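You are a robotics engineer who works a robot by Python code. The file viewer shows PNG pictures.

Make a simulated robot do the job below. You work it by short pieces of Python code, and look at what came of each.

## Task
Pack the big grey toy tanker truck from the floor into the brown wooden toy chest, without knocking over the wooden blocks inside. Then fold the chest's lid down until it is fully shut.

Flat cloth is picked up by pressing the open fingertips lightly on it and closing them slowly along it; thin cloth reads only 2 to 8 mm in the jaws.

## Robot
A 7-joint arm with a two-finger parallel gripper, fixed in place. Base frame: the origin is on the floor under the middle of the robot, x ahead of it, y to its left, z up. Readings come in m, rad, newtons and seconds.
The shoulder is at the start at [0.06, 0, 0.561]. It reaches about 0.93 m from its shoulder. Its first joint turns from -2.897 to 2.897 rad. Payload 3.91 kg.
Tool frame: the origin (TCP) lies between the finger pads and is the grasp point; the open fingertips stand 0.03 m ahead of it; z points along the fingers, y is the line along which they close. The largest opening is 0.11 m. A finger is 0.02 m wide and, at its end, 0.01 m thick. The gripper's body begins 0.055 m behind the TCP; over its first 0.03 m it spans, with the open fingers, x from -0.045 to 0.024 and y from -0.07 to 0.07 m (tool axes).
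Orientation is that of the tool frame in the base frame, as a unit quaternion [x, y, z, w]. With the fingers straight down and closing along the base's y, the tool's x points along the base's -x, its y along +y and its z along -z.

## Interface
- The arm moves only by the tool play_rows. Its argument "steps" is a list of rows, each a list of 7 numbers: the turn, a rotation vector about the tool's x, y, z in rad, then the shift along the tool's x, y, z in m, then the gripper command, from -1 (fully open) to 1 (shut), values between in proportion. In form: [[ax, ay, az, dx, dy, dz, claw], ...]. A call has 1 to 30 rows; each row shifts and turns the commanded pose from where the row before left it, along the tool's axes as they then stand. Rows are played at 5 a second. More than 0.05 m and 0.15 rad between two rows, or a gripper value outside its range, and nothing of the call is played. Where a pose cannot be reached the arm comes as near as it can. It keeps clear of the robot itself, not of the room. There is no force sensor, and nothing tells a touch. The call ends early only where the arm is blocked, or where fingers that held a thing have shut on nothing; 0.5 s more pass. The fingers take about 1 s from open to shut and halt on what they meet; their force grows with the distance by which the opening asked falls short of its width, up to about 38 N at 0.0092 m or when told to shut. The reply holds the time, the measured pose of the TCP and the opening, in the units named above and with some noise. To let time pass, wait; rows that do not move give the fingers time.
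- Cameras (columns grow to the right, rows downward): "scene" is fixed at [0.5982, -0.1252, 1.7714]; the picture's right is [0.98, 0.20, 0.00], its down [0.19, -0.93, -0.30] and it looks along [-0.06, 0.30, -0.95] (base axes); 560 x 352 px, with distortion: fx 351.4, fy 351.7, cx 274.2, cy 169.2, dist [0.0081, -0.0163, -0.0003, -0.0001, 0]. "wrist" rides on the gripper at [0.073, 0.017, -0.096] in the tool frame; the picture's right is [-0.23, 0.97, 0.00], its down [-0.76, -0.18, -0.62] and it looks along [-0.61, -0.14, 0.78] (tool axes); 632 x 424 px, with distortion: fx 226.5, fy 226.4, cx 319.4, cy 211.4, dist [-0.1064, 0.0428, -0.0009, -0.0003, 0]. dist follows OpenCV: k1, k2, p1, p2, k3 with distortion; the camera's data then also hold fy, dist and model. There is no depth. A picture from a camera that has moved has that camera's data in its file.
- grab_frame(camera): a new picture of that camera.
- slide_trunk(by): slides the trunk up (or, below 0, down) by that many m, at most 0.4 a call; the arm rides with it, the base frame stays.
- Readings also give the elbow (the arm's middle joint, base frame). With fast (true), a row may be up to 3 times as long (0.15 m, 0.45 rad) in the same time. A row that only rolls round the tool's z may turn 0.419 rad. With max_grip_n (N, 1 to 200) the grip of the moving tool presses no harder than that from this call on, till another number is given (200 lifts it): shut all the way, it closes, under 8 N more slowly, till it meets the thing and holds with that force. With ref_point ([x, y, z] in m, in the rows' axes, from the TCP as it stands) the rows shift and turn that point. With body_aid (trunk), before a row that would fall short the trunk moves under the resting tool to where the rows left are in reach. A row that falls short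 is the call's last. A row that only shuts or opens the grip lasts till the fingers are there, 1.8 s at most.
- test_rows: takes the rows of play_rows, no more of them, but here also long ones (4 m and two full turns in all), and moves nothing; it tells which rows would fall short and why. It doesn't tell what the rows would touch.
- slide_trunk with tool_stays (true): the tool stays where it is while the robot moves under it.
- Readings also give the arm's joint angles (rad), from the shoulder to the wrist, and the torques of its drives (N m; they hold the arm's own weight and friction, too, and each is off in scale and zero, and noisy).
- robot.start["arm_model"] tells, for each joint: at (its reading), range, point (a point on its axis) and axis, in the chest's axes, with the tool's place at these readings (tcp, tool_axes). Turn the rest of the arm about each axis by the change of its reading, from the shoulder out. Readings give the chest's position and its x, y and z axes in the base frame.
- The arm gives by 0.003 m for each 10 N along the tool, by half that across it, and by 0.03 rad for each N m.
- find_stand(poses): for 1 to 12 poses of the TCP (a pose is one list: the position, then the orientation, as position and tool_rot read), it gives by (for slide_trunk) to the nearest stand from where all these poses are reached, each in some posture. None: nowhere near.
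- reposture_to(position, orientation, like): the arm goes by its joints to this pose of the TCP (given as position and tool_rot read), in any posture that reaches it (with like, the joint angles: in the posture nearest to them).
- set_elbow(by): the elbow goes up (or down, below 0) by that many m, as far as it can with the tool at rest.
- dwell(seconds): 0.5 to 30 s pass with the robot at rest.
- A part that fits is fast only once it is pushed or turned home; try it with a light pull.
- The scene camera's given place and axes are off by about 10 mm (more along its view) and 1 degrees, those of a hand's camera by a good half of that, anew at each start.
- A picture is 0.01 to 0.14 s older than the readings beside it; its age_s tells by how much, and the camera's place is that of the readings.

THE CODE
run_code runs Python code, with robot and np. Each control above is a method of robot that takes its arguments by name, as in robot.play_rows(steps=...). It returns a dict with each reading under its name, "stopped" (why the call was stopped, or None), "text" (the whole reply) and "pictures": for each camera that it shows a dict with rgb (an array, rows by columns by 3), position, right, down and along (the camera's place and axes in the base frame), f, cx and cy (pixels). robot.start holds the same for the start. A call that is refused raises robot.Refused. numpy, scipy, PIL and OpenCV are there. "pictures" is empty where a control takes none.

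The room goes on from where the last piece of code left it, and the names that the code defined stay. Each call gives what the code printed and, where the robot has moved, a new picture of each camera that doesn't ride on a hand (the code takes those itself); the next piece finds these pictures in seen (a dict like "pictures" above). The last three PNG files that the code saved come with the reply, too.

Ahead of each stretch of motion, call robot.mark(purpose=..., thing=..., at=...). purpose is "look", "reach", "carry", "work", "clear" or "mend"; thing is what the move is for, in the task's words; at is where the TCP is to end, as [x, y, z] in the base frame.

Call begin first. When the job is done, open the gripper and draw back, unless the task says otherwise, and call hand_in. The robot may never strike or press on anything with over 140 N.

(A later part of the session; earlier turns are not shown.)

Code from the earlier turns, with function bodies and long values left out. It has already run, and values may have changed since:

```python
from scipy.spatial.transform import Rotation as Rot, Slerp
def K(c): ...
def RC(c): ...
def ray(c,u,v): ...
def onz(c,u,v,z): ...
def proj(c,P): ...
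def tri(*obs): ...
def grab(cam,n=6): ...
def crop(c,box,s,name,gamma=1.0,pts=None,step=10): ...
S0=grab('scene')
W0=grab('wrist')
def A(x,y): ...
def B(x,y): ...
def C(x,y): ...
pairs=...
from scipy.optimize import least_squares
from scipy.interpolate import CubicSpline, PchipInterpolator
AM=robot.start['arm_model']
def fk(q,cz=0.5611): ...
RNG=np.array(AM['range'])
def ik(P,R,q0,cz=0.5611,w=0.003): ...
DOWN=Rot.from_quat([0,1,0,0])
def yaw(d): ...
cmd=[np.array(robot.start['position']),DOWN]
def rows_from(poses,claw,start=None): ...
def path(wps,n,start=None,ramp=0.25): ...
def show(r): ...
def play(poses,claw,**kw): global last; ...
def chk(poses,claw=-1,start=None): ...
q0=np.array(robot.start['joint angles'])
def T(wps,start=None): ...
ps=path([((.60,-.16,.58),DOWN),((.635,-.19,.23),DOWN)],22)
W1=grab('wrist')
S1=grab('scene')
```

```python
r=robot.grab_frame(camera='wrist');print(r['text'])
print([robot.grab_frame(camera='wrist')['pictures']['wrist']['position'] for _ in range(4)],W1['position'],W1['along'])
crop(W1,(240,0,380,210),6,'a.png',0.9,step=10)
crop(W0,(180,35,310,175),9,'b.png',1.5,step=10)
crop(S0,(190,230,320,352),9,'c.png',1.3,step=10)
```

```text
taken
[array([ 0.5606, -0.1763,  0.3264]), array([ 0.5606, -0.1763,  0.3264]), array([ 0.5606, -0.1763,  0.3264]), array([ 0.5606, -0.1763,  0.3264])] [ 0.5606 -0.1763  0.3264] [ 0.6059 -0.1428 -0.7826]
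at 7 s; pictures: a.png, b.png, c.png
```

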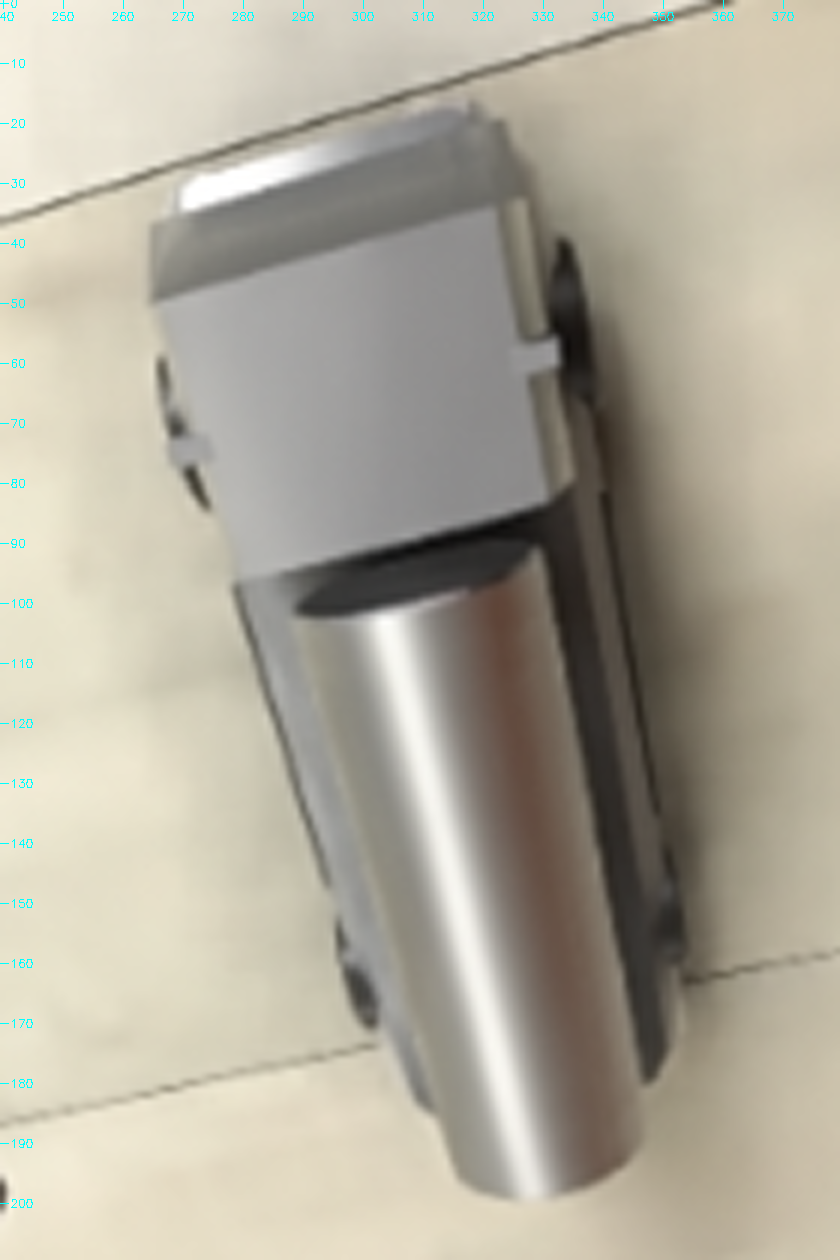

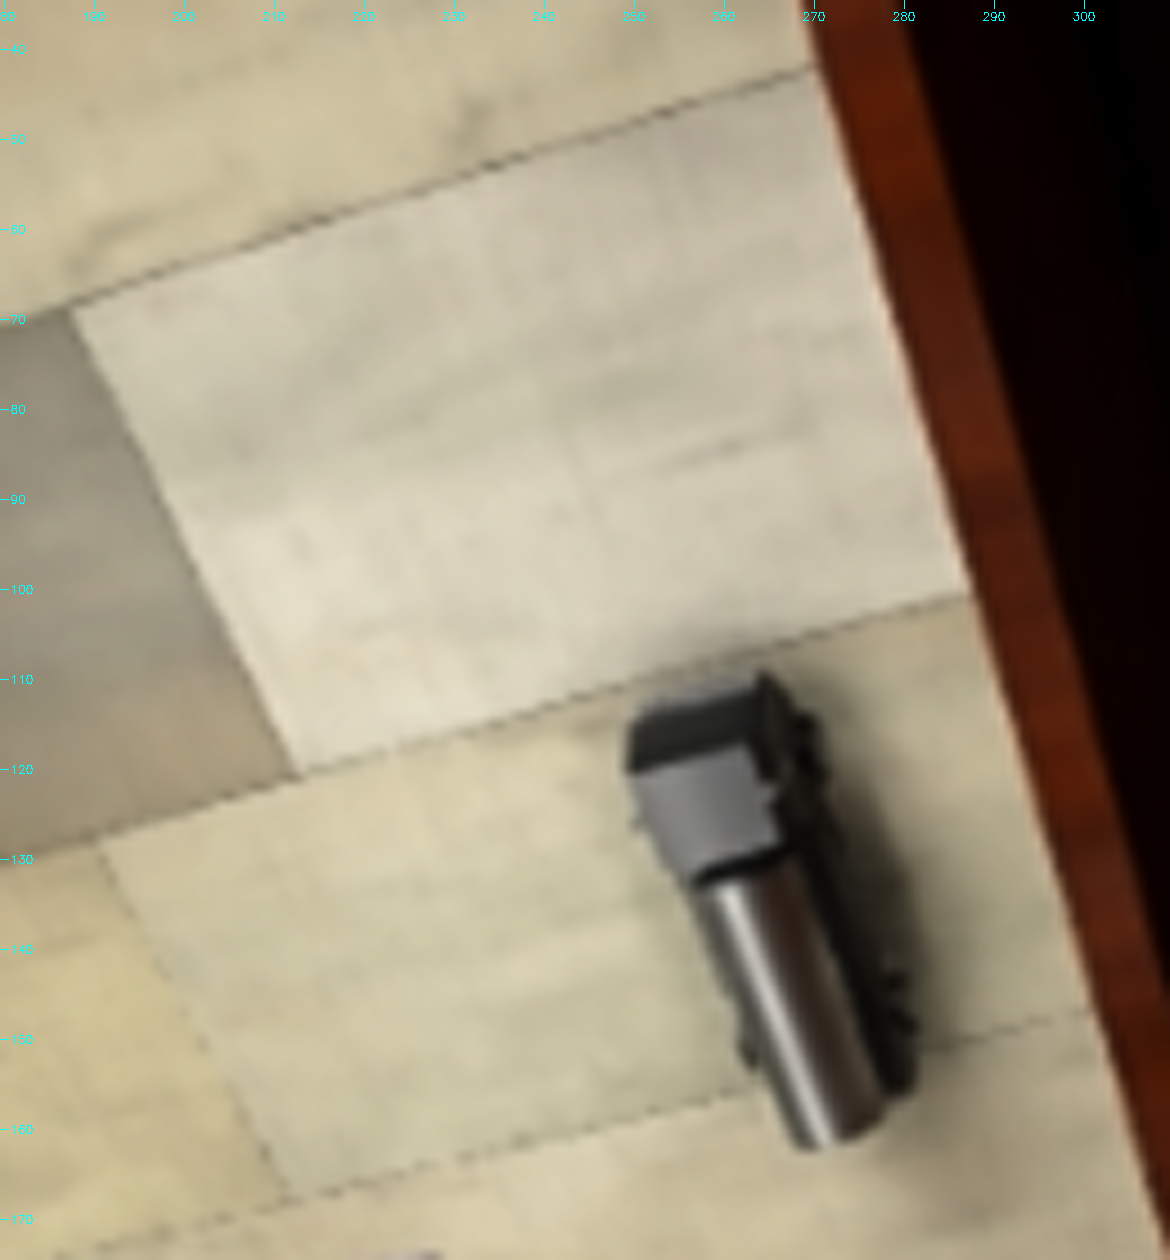

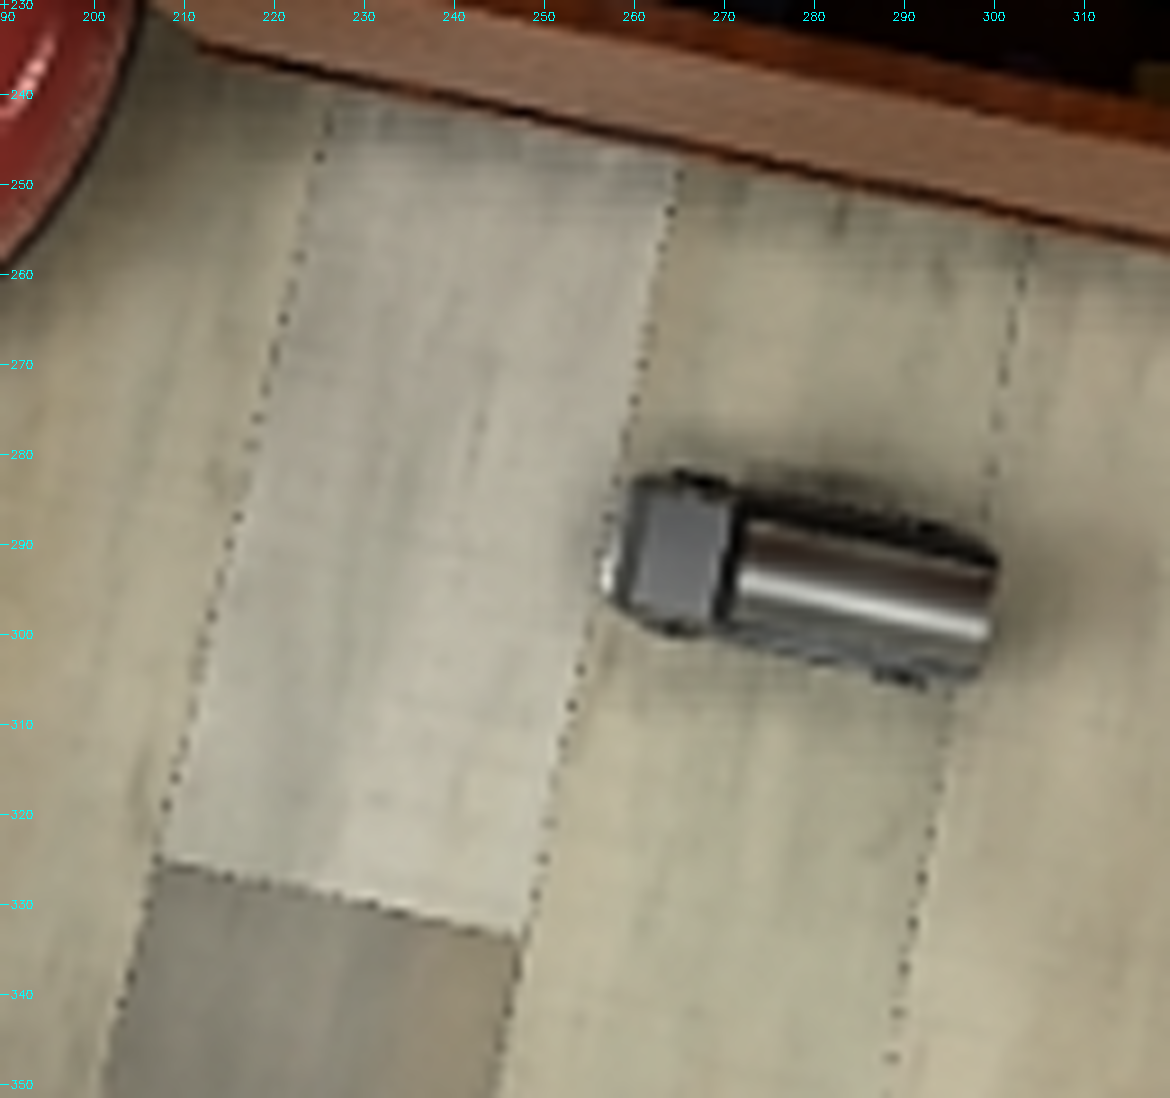

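```python
def mk(c,x0,y0,s): return lambda x,y:(c,x0+x/s-.5,y0+y/s-.5)
a1=mk(W1,240,0,6);b0=mk(W0,180,35,9);c0=mk(S0,190,230,9);w1=mk(W1,0,0,2);w0=mk(W0,0,0,2);s1=mk(S1,100,100,4)
def corr(c,x):
    sc=c['f']>300; v=x[:6] if sc else x[6:12]
    R=RC(c);U,_,Vt=np.linalg.svd(R);R=U@Vt;R2=R@Rot.from_rotvec(v[:3]).as_matrix();d=dict(c)
    d['right'],d['down'],d['along']=R2.T;d['position']=np.array(c['position'])+R@v[3:];return d
feats={k:(list(v),None) for k,v in pairs.items() if k not in('cab','tankend')}
feats['f1']=([b0(68,306),c0(158,861)],0)
feats['f2']=([b0(301,776),c0(521,938),w1(288,136)],0)
feats['f3']=([b0(97,841),w1(145,180)],0)
feats['f4']=([b0(291,1200),w1(331,408)],0)
feats['cabFR']=([a1(497,207),b0(746,745)],None)
feats['cabFL']=([a1(166,299),b0(636,773)],None)
feats['cabBR']=([a1(549,500),b0(782,843)],None)
feats['tankB']=([a1(545,1198),b0(828,1149)],None)
feats['tankF']=([a1(410,607),b0(738,880)],None)
def BA(feats,extra=None,x0=None):
    ks=list(feats);P0=np.concatenate([tri(*feats[k][0])[0] for k in ks])
    def f(x):
        res=[x[:3]/.015,x[3:6]/np.array([.01,.01,.02]),x[6:9]/.009,x[9:12]/.005]
        for i,k in enumerate(ks):
            P=x[12+3*i:15+3*i];o,z=feats[k]
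            for c,u,v in o: res.append((proj(corr(c,x),P)[0]-[u,v])/.5)
            if z is not None: res.append([(P[2]-z)/.001])
        return np.concatenate(res)
    s=least_squares(f,np.r_[np.zeros(12),P0],loss='soft_l1')
    print(s.x[:12],s.cost);cov=np.linalg.inv(s.jac.T@s.jac);sd=np.sqrt(np.diag(cov));print(sd[:12])
    for i,k in enumerate(ks): print(k,s.x[12+3*i:15+3*i],sd[12+3*i:15+3*i])
    return s.x[:12]
X=BA(feats)
def Z(o,z): return onz(corr(o[0],X),o[1],o[2],z)
for z in(.04,.05,.06): print('deck',z,[Z(a1(*p),z) for p in[(240,585),(420,1105),(573,500),(662,1075)]])
for z in(.07,.08): print('tank',z,[Z(a1(*p),z) for p in[(293,608),(541,543),(455,1170),(644,1135)]])
print('wheels',[Z(a1(*p),.02) for p in[(170,440),(590,320),(343,990),(685,920),(320,140)]])
print('plinth',Z(w1(955,0),0),Z(w1(912,290),0))
# fingertips
TP=np.array(last['position'])
for c in (W1,corr(W1,X)):
  print(2*(proj(c,[W1['position']+np.array([.073,-.017,-.096])+np.array([dx,dy,-.03]) for dy in(-.055,.055) for dx in(-.01,.01)])+.5))
```

```text
[-0.0122  0.0038  0.0004  0.0014  0.0016 -0.003  -0.0053  0.0031 -0.
  0.0002 -0.0017  0.0012] 2.8888690574937907
[0.0063 0.007  0.0081 0.0095 0.0096 0.0094 0.003  0.0028 0.0075 0.005
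 0.0046 0.0041]
orange [0.5629 0.2885 0.0811] [0.008  0.008  0.0241]
red [0.6371 0.3621 0.0829] [0.009  0.0091 0.0226]
nat [0.5619 0.2156 0.0573] [0.0075 0.0066 0.0221]
nat2 [0.7112 0.3652 0.0576] [0.0097 0.0088 0.0214]
green [0.6343 0.1387 0.0766] [0.0075 0.0057 0.0175]
or2 [0.7844 0.2131 0.0775] [0.0092 0.0063 0.0169]
red2 [0.8621 0.2897 0.0762] [0.0104 0.0071 0.0173]
blue [0.9357 0.1402 0.0713] [0.0099 0.0061 0.0149]
purple [0.6347 0.2878 0.077 ] [0.0085 0.0076 0.0214]
f1 [ 0.3417 -0.3999 -0.    ] [0.0056 0.0065 0.001 ]
f2 [ 0.5355 -0.3991 -0.    ] [0.0053 0.0058 0.001 ]
f3 [ 0.5365 -0.5088  0.0001] [0.0055 0.0065 0.001 ]
f4 [ 0.7308 -0.5107 -0.    ] [0.0058 0.0065 0.001 ]
cabFR [ 0.5577 -0.1724  0.0757] [0.0053 0.005  0.0073]
cabFL [ 0.5572 -0.2257  0.0686] [0.0053 0.0053 0.0088]
cabBR [ 0.5986 -0.1729  0.0765] [0.0054 0.005  0.0084]
tankB [ 0.7351 -0.2014  0.0793] [0.007  0.0051 0.0078]
tankF [ 0.6119 -0.2004  0.0657] [0.0057 0.0051 0.011 ]
deck 0.04 [array([ 0.6053, -0.234 ,  0.04  ]), array([ 0.7287, -0.2297,  0.04  ]), array([ 0.6053, -0.168 ,  0.04  ]), array([ 0.7336, -0.1706,  0.04  ])]
deck 0.05 [array([ 0.6037, -0.2319,  0.05  ]), array([ 0.7228, -0.2278,  0.05  ]), array([ 0.6037, -0.1683,  0.05  ]), array([ 0.7275, -0.1708,  0.05  ])]
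deck 0.06 [array([ 0.6022, -0.2299,  0.06  ]), array([ 0.7169, -0.2259,  0.06  ]), array([ 0.6021, -0.1686,  0.06  ]), array([ 0.7214, -0.171 ,  0.06  ])]
tank 0.07 [array([ 0.6064, -0.22  ,  0.07  ]), array([ 0.606 , -0.1755,  0.07  ]), array([ 0.7294, -0.2206,  0.07  ]), array([ 0.7297, -0.1774,  0.07  ])]
tank 0.08 [array([ 0.6046, -0.2183,  0.08  ]), array([ 0.6042, -0.1755,  0.08  ]), array([ 0.7228, -0.2189,  0.08  ]), array([ 0.7231, -0.1773,  0.08  ])]
wheels [array([ 0.5793, -0.2428,  0.02  ]), array([ 0.5784, -0.1583,  0.02  ]), array([ 0.7039, -0.2436,  0.02  ]), array([ 0.7045, -0.1585,  0.02  ]), array([ 0.5404, -0.2001,  0.02  ])]
plinth [ 0.5654 -0.0007  0.    ] [ 0.7333 -0.0008  0.    ]
[[471.1838 370.2386]
 [496.0762 417.0023]
 [813.5174 298.4678]
 [813.7824 355.7695]]
[[467.3981 372.5479]
 [492.7748 419.3907]
 [813.0691 300.632 ]
 [813.1238 358.1423]]
at 7 s; pictures: none, as the robot has not moved
```

```python
TIP=[(w1(457,351),(-.01,-.055)),(w1(481,398),(.01,-.055)),(w1(821,271),(-.01,.055)),(w1(821,330),(.01,.055))]
T1=W1['position']+np.array([.073,-.017,-.096])
def BA(feats,quiet=False):
    ks=list(feats);P0=np.concatenate([tri(*feats[k][0])[0] for k in ks])
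    def f(x):
        res=[x[:3]/.015,x[3:6]/np.array([.01,.01,.02]),x[6:9]/.009,x[9:12]/np.array([.005,.005,.008])]
        for (c,u,v),(dx,dy) in TIP: res.append((proj(corr(c,x),T1+[dx,dy,-.03])[0]-[u,v])/2.)
        for i,k in enumerate(ks):
            P=x[12+3*i:15+3*i];o,z=feats[k]
            for c,u,v in o: res.append((proj(corr(c,x),P)[0]-[u,v])/.5)
            if z is not None: res.append([(P[2]-z)/.001])
        return np.concatenate(res)
    s=least_squares(f,np.r_[np.zeros(12),P0],loss='soft_l1')
    print(s.x[:12],s.cost,s.fun[12:20]);cov=np.linalg.inv(s.jac.T@s.jac);sd=np.sqrt(np.diag(cov));print(sd[:12])
    for i,k in enumerate(ks): print(k,s.x[12+3*i:15+3*i],sd[12+3*i:15+3*i])
    return s.x[:12]
X=BA(feats)
for z in(.04,.05): print('deck',z,[Z(a1(*p),z) for p in[(240,585),(420,1105),(573,500),(662,1075)]])
for z in(.015,.025): print('sill',z,[Z(a1(*p),z) for p in[(232,585),(328,890),(607,495),(668,880)]])
for z in(.05,.06,.07): print('tank',z,[Z(a1(*p),z) for p in[(293,608),(541,543),(455,1170),(644,1135)]])
print('wheels',[Z(a1(*p),.02) for p in[(170,440),(590,320),(343,990),(685,920),(320,140)]])
print('plinth',Z(w1(955,0),0),Z(w1(912,290),0),T1)
```

```text
[-0.014   0.0086 -0.0001  0.0025  0.0022  0.0002 -0.0055  0.0034  0.0005
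  0.0009  0.0049  0.0088] 4.653198609856007 [-0.1725 -0.549   0.6486  0.4187 -0.1068 -0.283  -0.1908  0.7202]
[0.0058 0.0067 0.0077 0.0099 0.0098 0.0079 0.0026 0.0024 0.0065 0.0007
 0.0008 0.0015]
orange [0.5728 0.2869 0.0807] [0.0059 0.0063 0.0242]
red [0.6468 0.3604 0.0825] [0.0072 0.0075 0.0226]
nat [0.5718 0.2141 0.0566] [0.0053 0.0043 0.0223]
nat2 [0.721  0.3636 0.0568] [0.0081 0.0071 0.0214]
green [0.6439 0.1373 0.0765] [0.0054 0.0027 0.0175]
or2 [0.7939 0.2116 0.0772] [0.0075 0.0035 0.0168]
red2 [0.8716 0.2882 0.0757] [0.0089 0.0047 0.0171]
blue [0.9451 0.1388 0.0707] [0.0084 0.0031 0.0147]
purple [0.6444 0.2862 0.0767] [0.0067 0.0056 0.0215]
f1 [ 0.3518 -0.3999 -0.    ] [0.0022 0.0036 0.001 ]
f2 [ 0.5454 -0.3992 -0.0001] [0.0014 0.0022 0.001 ]
f3 [ 0.5464 -0.5083  0.0001] [0.0019 0.0029 0.001 ]
f4 [ 0.7396 -0.5103 -0.    ] [0.0022 0.0025 0.001 ]
cabFR [ 0.5675 -0.1739  0.0736] [0.0011 0.0011 0.0064]
cabFL [ 0.567  -0.2272  0.0668] [0.0011 0.0019 0.0083]
cabBR [ 0.6086 -0.1744  0.074 ] [0.0016 0.0009 0.0074]
tankB [ 0.7455 -0.203   0.0768] [0.0047 0.0013 0.0067]
tankF [ 0.622 -0.202  0.063] [0.0023 0.0013 0.0102]
deck 0.04 [array([ 0.6149, -0.2351,  0.04  ]), array([ 0.7375, -0.2309,  0.04  ]), array([ 0.6149, -0.1696,  0.04  ]), array([ 0.7424, -0.1722,  0.04  ])]
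deck 0.05 [array([ 0.6133, -0.2331,  0.05  ]), array([ 0.7315, -0.229 ,  0.05  ]), array([ 0.6133, -0.1699,  0.05  ]), array([ 0.7363, -0.1724,  0.05  ])]
sill 0.015 [array([ 0.6185, -0.2418,  0.015 ]), array([ 0.689 , -0.2418,  0.015 ]), array([ 0.6195, -0.1619,  0.015 ]), array([ 0.7048, -0.1624,  0.015 ])]
sill 0.025 [array([ 0.6169, -0.2397,  0.025 ]), array([ 0.6851, -0.2397,  0.025 ]), array([ 0.6179, -0.1624,  0.025 ]), array([ 0.7004, -0.1629,  0.025 ])]
tank 0.05 [array([ 0.6196, -0.2247,  0.05  ]), array([ 0.6191, -0.177 ,  0.05  ]), array([ 0.7514, -0.2254,  0.05  ]), array([ 0.7517, -0.179 ,  0.05  ])]
tank 0.06 [array([ 0.6178, -0.2229,  0.06  ]), array([ 0.6173, -0.177 ,  0.06  ]), array([ 0.7447, -0.2236,  0.06  ]), array([ 0.7451, -0.179 ,  0.06  ])]
tank 0.07 [array([ 0.6159, -0.2212,  0.07  ]), array([ 0.6155, -0.177 ,  0.07  ]), array([ 0.7381, -0.2219,  0.07  ]), array([ 0.7384, -0.1789,  0.07  ])]
wheels [array([ 0.589 , -0.2439,  0.02  ]), array([ 0.5881, -0.1599,  0.02  ]), array([ 0.7129, -0.2447,  0.02  ]), array([ 0.7135, -0.1601,  0.02  ]), array([ 0.5504, -0.2015,  0.02  ])]
plinth [ 0.5753 -0.0032  0.    ] [ 0.7423 -0.0033  0.    ] [ 0.6336 -0.1933  0.2304]
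at 7 s; pictures: none, as the robot has not moved
```

```python
cmd[0]=np.array([.633,-.193,.230])
robot.mark(purpose='reach',thing='grey toy tanker truck',at=[.647,-.202,.043])
ps=path([((.646,-.202,.125),DOWN),((.647,-.202,.043),DOWN)],10,ramp=.35)
chk(ps)
r=play(ps,-1)
W2=grab('wrist',3)
crop(W2,(0,0,632,424),2,'w.png',0.8,step=50)
```

```text
max 0.0 0.028706868943808788
every row is in reach
{'stopped': None, 't': 9.8, 'position': [0.6474, -0.2022, 0.0447], 'tool_rot': [0.0, 1.0, 0.0, 0.0], 'opening': 0.1101, 'joint angles': [0.298, 1.649, -0.079, 0.801, 0.124, 0.691, -0.387], 'joint torques': [0.12, -30.34, -0.82, -5.57, 0.03, 0.03, -0.13], 'elbow': [0.4122, -0.1124, 0.4953], 'chest position': [0.0015, 0.0011, 0.5606]}
err [ 0.0004 -0.0002  0.0017] [0. 0. 0.]
at 10 s; pictures: scene, w.png
```

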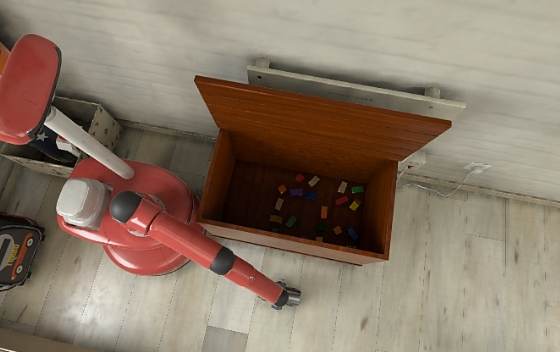

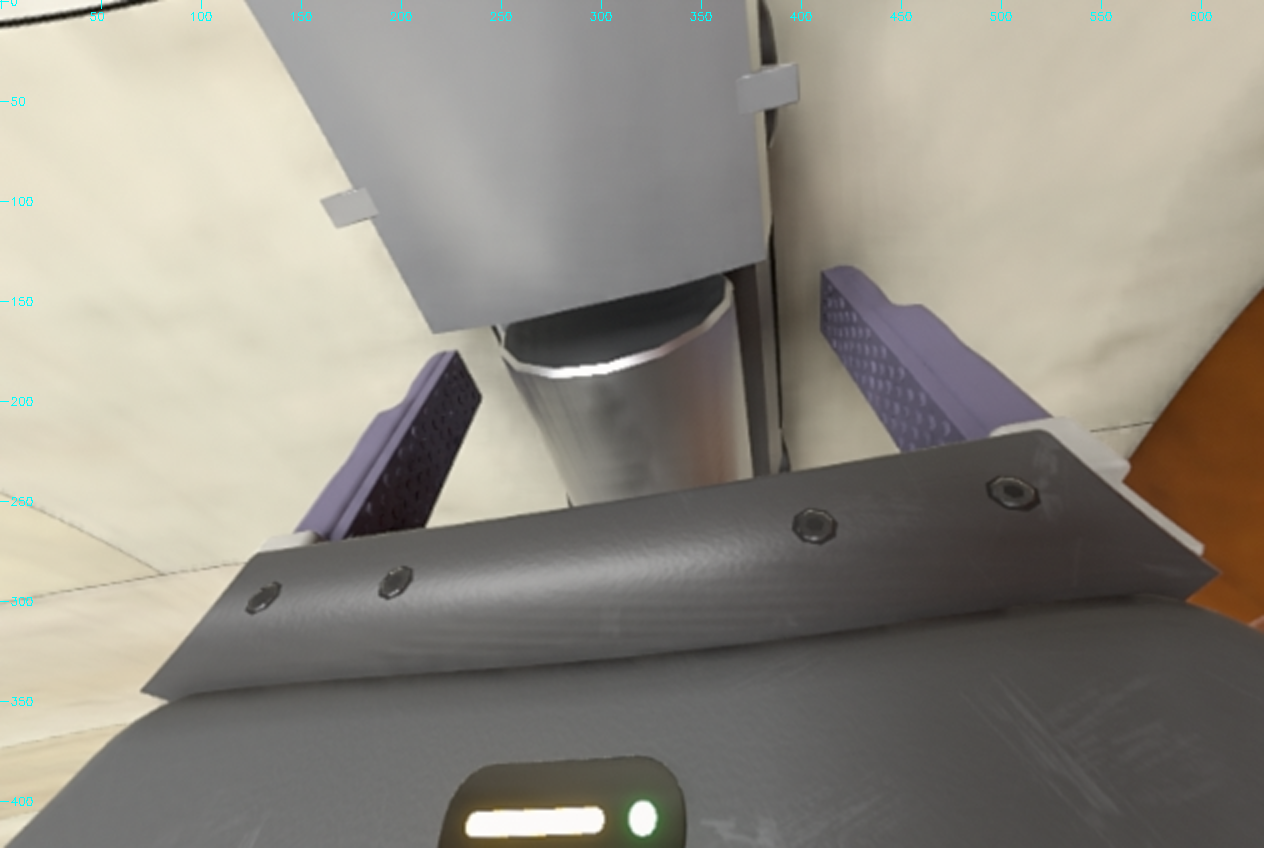

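```python
r=play([tuple(cmd)],1,max_grip_n=30)
W3=grab('wrist',3)
crop(W3,(0,0,632,424),2,'w.png',0.8,step=50)
for z in(.38,.4,.42,.44,.46):
    print(z,[Z(A(*p),z) for p in[(57,808),(1018,1000),(1066,505),(178,345)]])
    print('   w',[Z(C(*p),z) for p in[(152,0),(505,1228),(205,0),(535,1222)]])
print('floor pts',Z(A(137,877),0),Z(A(885,1028),0))
for z in(.02,.04,.06): print([Z(C(*p),z) for p in[(325,75),(535,985),(970,30),(955,640)]],Z(A(905,615),z),Z(s1(543,238),z))
print('blocks',[Z(C(*p),.06) for p in[(440,492),(520,484),(560,435),(598,433),(650,437),(730,433),(797,402)]])
```

```text
{'stopped': None, 't': 11.4, 'position': [0.6477, -0.2018, 0.0446], 'tool_rot': [0.001, 1.0, 0.0, -0.003], 'opening': 0.0759, 'joint angles': [0.298, 1.653, -0.079, 0.794, 0.122, 0.7, -0.386], 'joint torques': [-0.6, -30.17, -1.51, -6.31, -0.2, 0.27, -0.04], 'elbow': [0.4129, -0.1114, 0.4968], 'chest position': [0.0015, 0.0011, 0.5605]}
err [0.0007 0.0002 0.0016] [0.    0.006 0.002]
0.38 [array([0.2693, 0.0171, 0.38  ]), array([1.0305, 0.0179, 0.38  ]), array([1.0294, 0.4258, 0.38  ]), array([0.2691, 0.4205, 0.38  ])]
   w [array([ 0.2989, -0.0086,  0.38  ]), array([ 0.9638, -0.0118,  0.38  ]), array([0.3033, 0.0103, 0.38  ]), array([0.9626, 0.0099, 0.38  ])]
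0.4 [array([0.2741, 0.0151, 0.4   ]), array([1.0244, 0.0158, 0.4   ]), array([1.0232, 0.4178, 0.4   ]), array([0.2738, 0.4126, 0.4   ])]
   w [array([ 0.3018, -0.0052,  0.4   ]), array([ 0.9424, -0.0083,  0.4   ]), array([0.3062, 0.013 , 0.4   ]), array([0.9412, 0.0126, 0.4   ])]
0.42 [array([0.2788, 0.013 , 0.42  ]), array([1.0182, 0.0137, 0.42  ]), array([1.017 , 0.4099, 0.42  ]), array([0.2786, 0.4047, 0.42  ])]
   w [array([ 0.3048, -0.0018,  0.42  ]), array([ 0.921 , -0.0048,  0.42  ]), array([0.309 , 0.0157, 0.42  ]), array([0.9198, 0.0153, 0.42  ])]
0.44 [array([0.2836, 0.0109, 0.44  ]), array([1.012 , 0.0117, 0.44  ]), array([1.0109, 0.4019, 0.44  ]), array([0.2834, 0.3968, 0.44  ])]
   w [array([0.3078, 0.0016, 0.44  ]), array([ 0.8995, -0.0013,  0.44  ]), array([0.3118, 0.0184, 0.44  ]), array([0.8985, 0.018 , 0.44  ])]
0.46 [array([0.2884, 0.0089, 0.46  ]), array([1.0058, 0.0096, 0.46  ]), array([1.0047, 0.394 , 0.46  ]), array([0.2882, 0.389 , 0.46  ])]
   w [array([0.3108, 0.005 , 0.46  ]), array([0.8781, 0.0022, 0.46  ]), array([0.3147, 0.021 , 0.46  ]), array([0.8771, 0.0207, 0.46  ])]
floor pts [0.2741 0.0055 0.    ] [1.0232 0.0058 0.    ]
[array([0.3029, 0.0224, 0.02  ]), array([1.0169, 0.0215, 0.02  ]), array([0.3705, 0.4155, 0.02  ]), array([0.7572, 0.4169, 0.02  ])] [0.9883 0.4168 0.02  ] [0.3018 0.4096 0.02  ]
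[array([0.3046, 0.0238, 0.04  ]), array([1.0028, 0.0229, 0.04  ]), array([0.3707, 0.4081, 0.04  ]), array([0.7489, 0.4095, 0.04  ])] [0.9839 0.4106 0.04  ] [0.3053 0.4035 0.04  ]
[array([0.3063, 0.0251, 0.06  ]), array([0.9888, 0.0242, 0.06  ]), array([0.3709, 0.4008, 0.06  ]), array([0.7406, 0.4021, 0.06  ])] [0.9795 0.4044 0.06  ] [0.3087 0.3973 0.06  ]
blocks [array([0.5521, 0.0372, 0.06  ]), array([0.5596, 0.0937, 0.06  ]), array([0.5341, 0.127 , 0.06  ]), array([0.5385, 0.1529, 0.06  ]), array([0.5488, 0.1879, 0.06  ]), array([0.558 , 0.2429, 0.06  ]), array([0.5478, 0.2901, 0.06  ])]
at 11 s; pictures: scene, w.png
```

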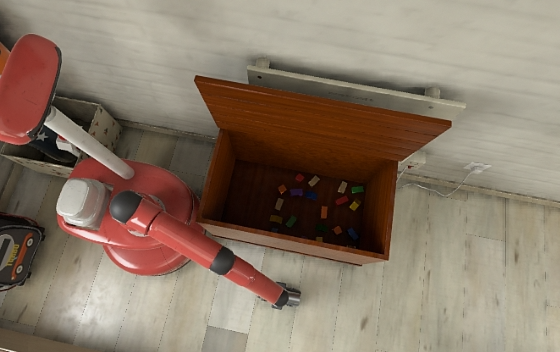

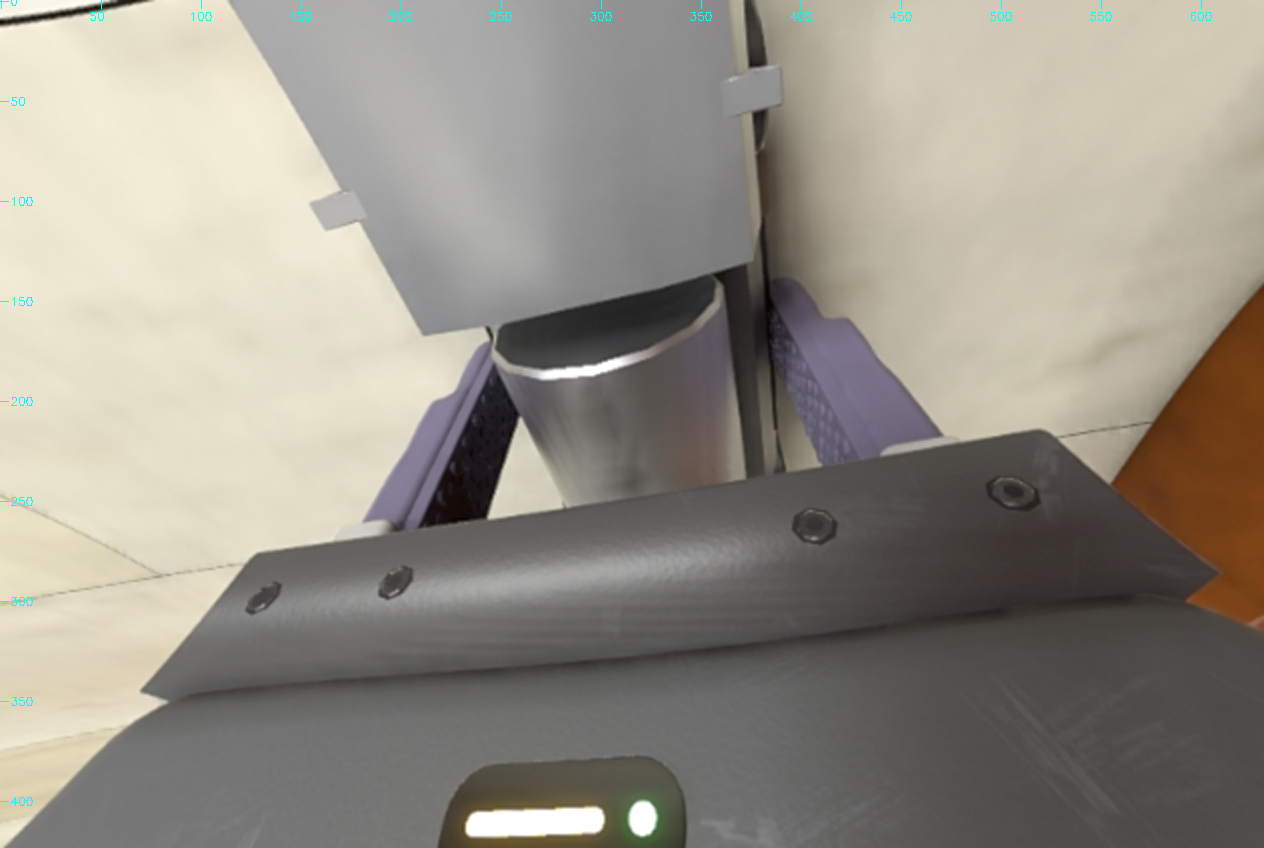

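```python
robot.mark(purpose='carry',thing='grey toy tanker truck',at=[.42,.2,.1])
ps=path([((.642,-.2,.16),DOWN),((.62,-.185,.38),yaw(12)),((.58,-.13,.535),yaw(28)),((.505,.01,.58),yaw(56)),((.435,.165,.555),yaw(84)),((.42,.2,.47),yaw(90))],30,ramp=.22)
chk(ps,1)
r=play(ps,1)
W4=grab('wrist');S4=grab('scene')
crop(W4,(0,0,632,424),2,'w.png',0.6,step=50)
crop(S4,(100,60,460,300),4,'a.png',0.7,step=20)
```

```text
max 0.11856046943526743 0.04534354057250018
every row is in reach
{'stopped': None, 't': 17.9, 'position': [0.422, 0.2025, 0.473], 'tool_rot': [0.708, -0.706, 0.0, 0.001], 'opening': 0.076, 'joint angles': [-0.192, 0.328, 0.372, 2.084, -0.169, 0.759, -0.904], 'joint torques': [0.27, -18.18, 1.09, -7.11, 0.12, 0.16, -0.15], 'elbow': [0.2083, 0.0457, 0.9038], 'chest position': [0.001, 0.0012, 0.5613]}
err [0.002  0.0025 0.003 ] [-0.0014  0.0014 -0.0028]
at 18 s; pictures: scene, w.png, a.png
```

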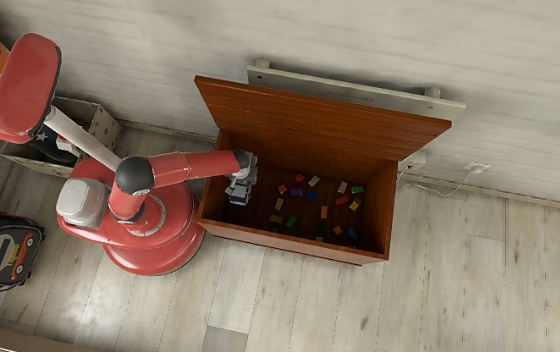

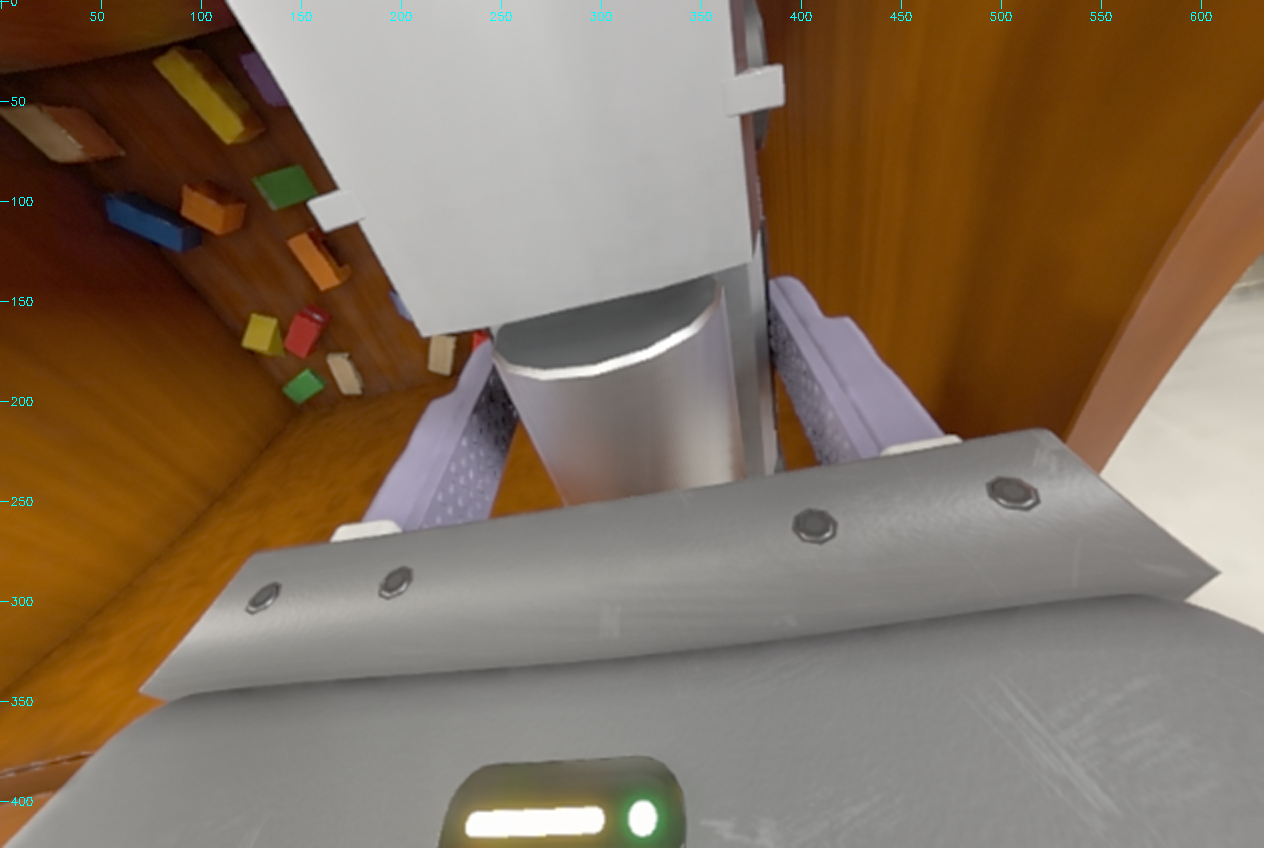

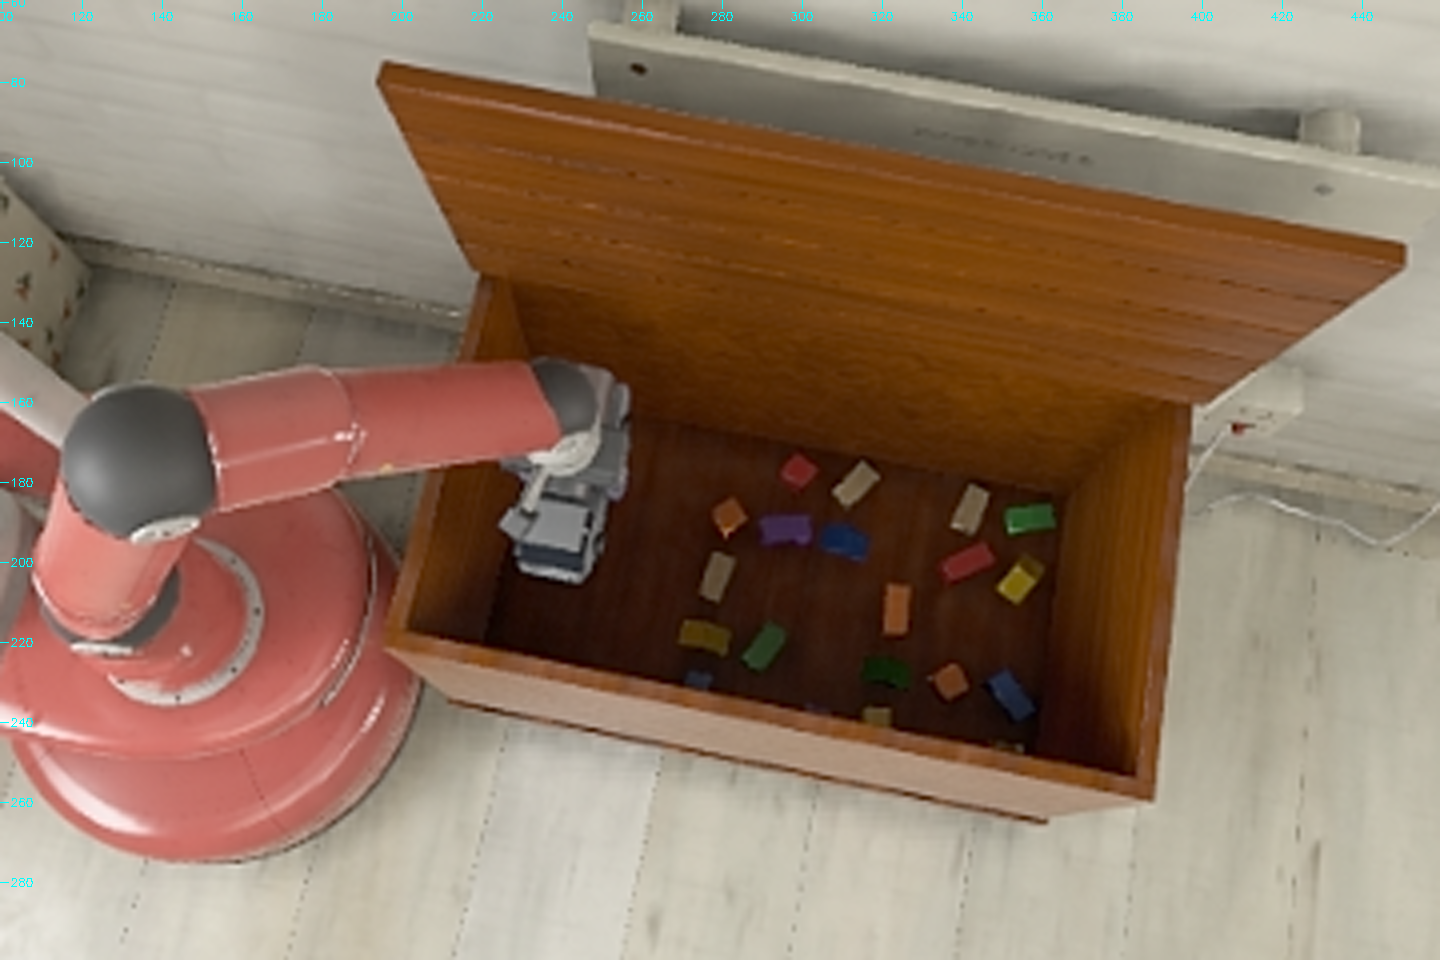

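```python
crop(W4,(0,0,260,230),5,'a.png',0.5,step=20)
crop(W0,(310,110,440,215),10,'b.png',0.45,step=10)
crop(W4,(0,190,200,424),5,'c.png',0.5,step=20)
```

```text
at 18 s; pictures: a.png, b.png, c.png
```

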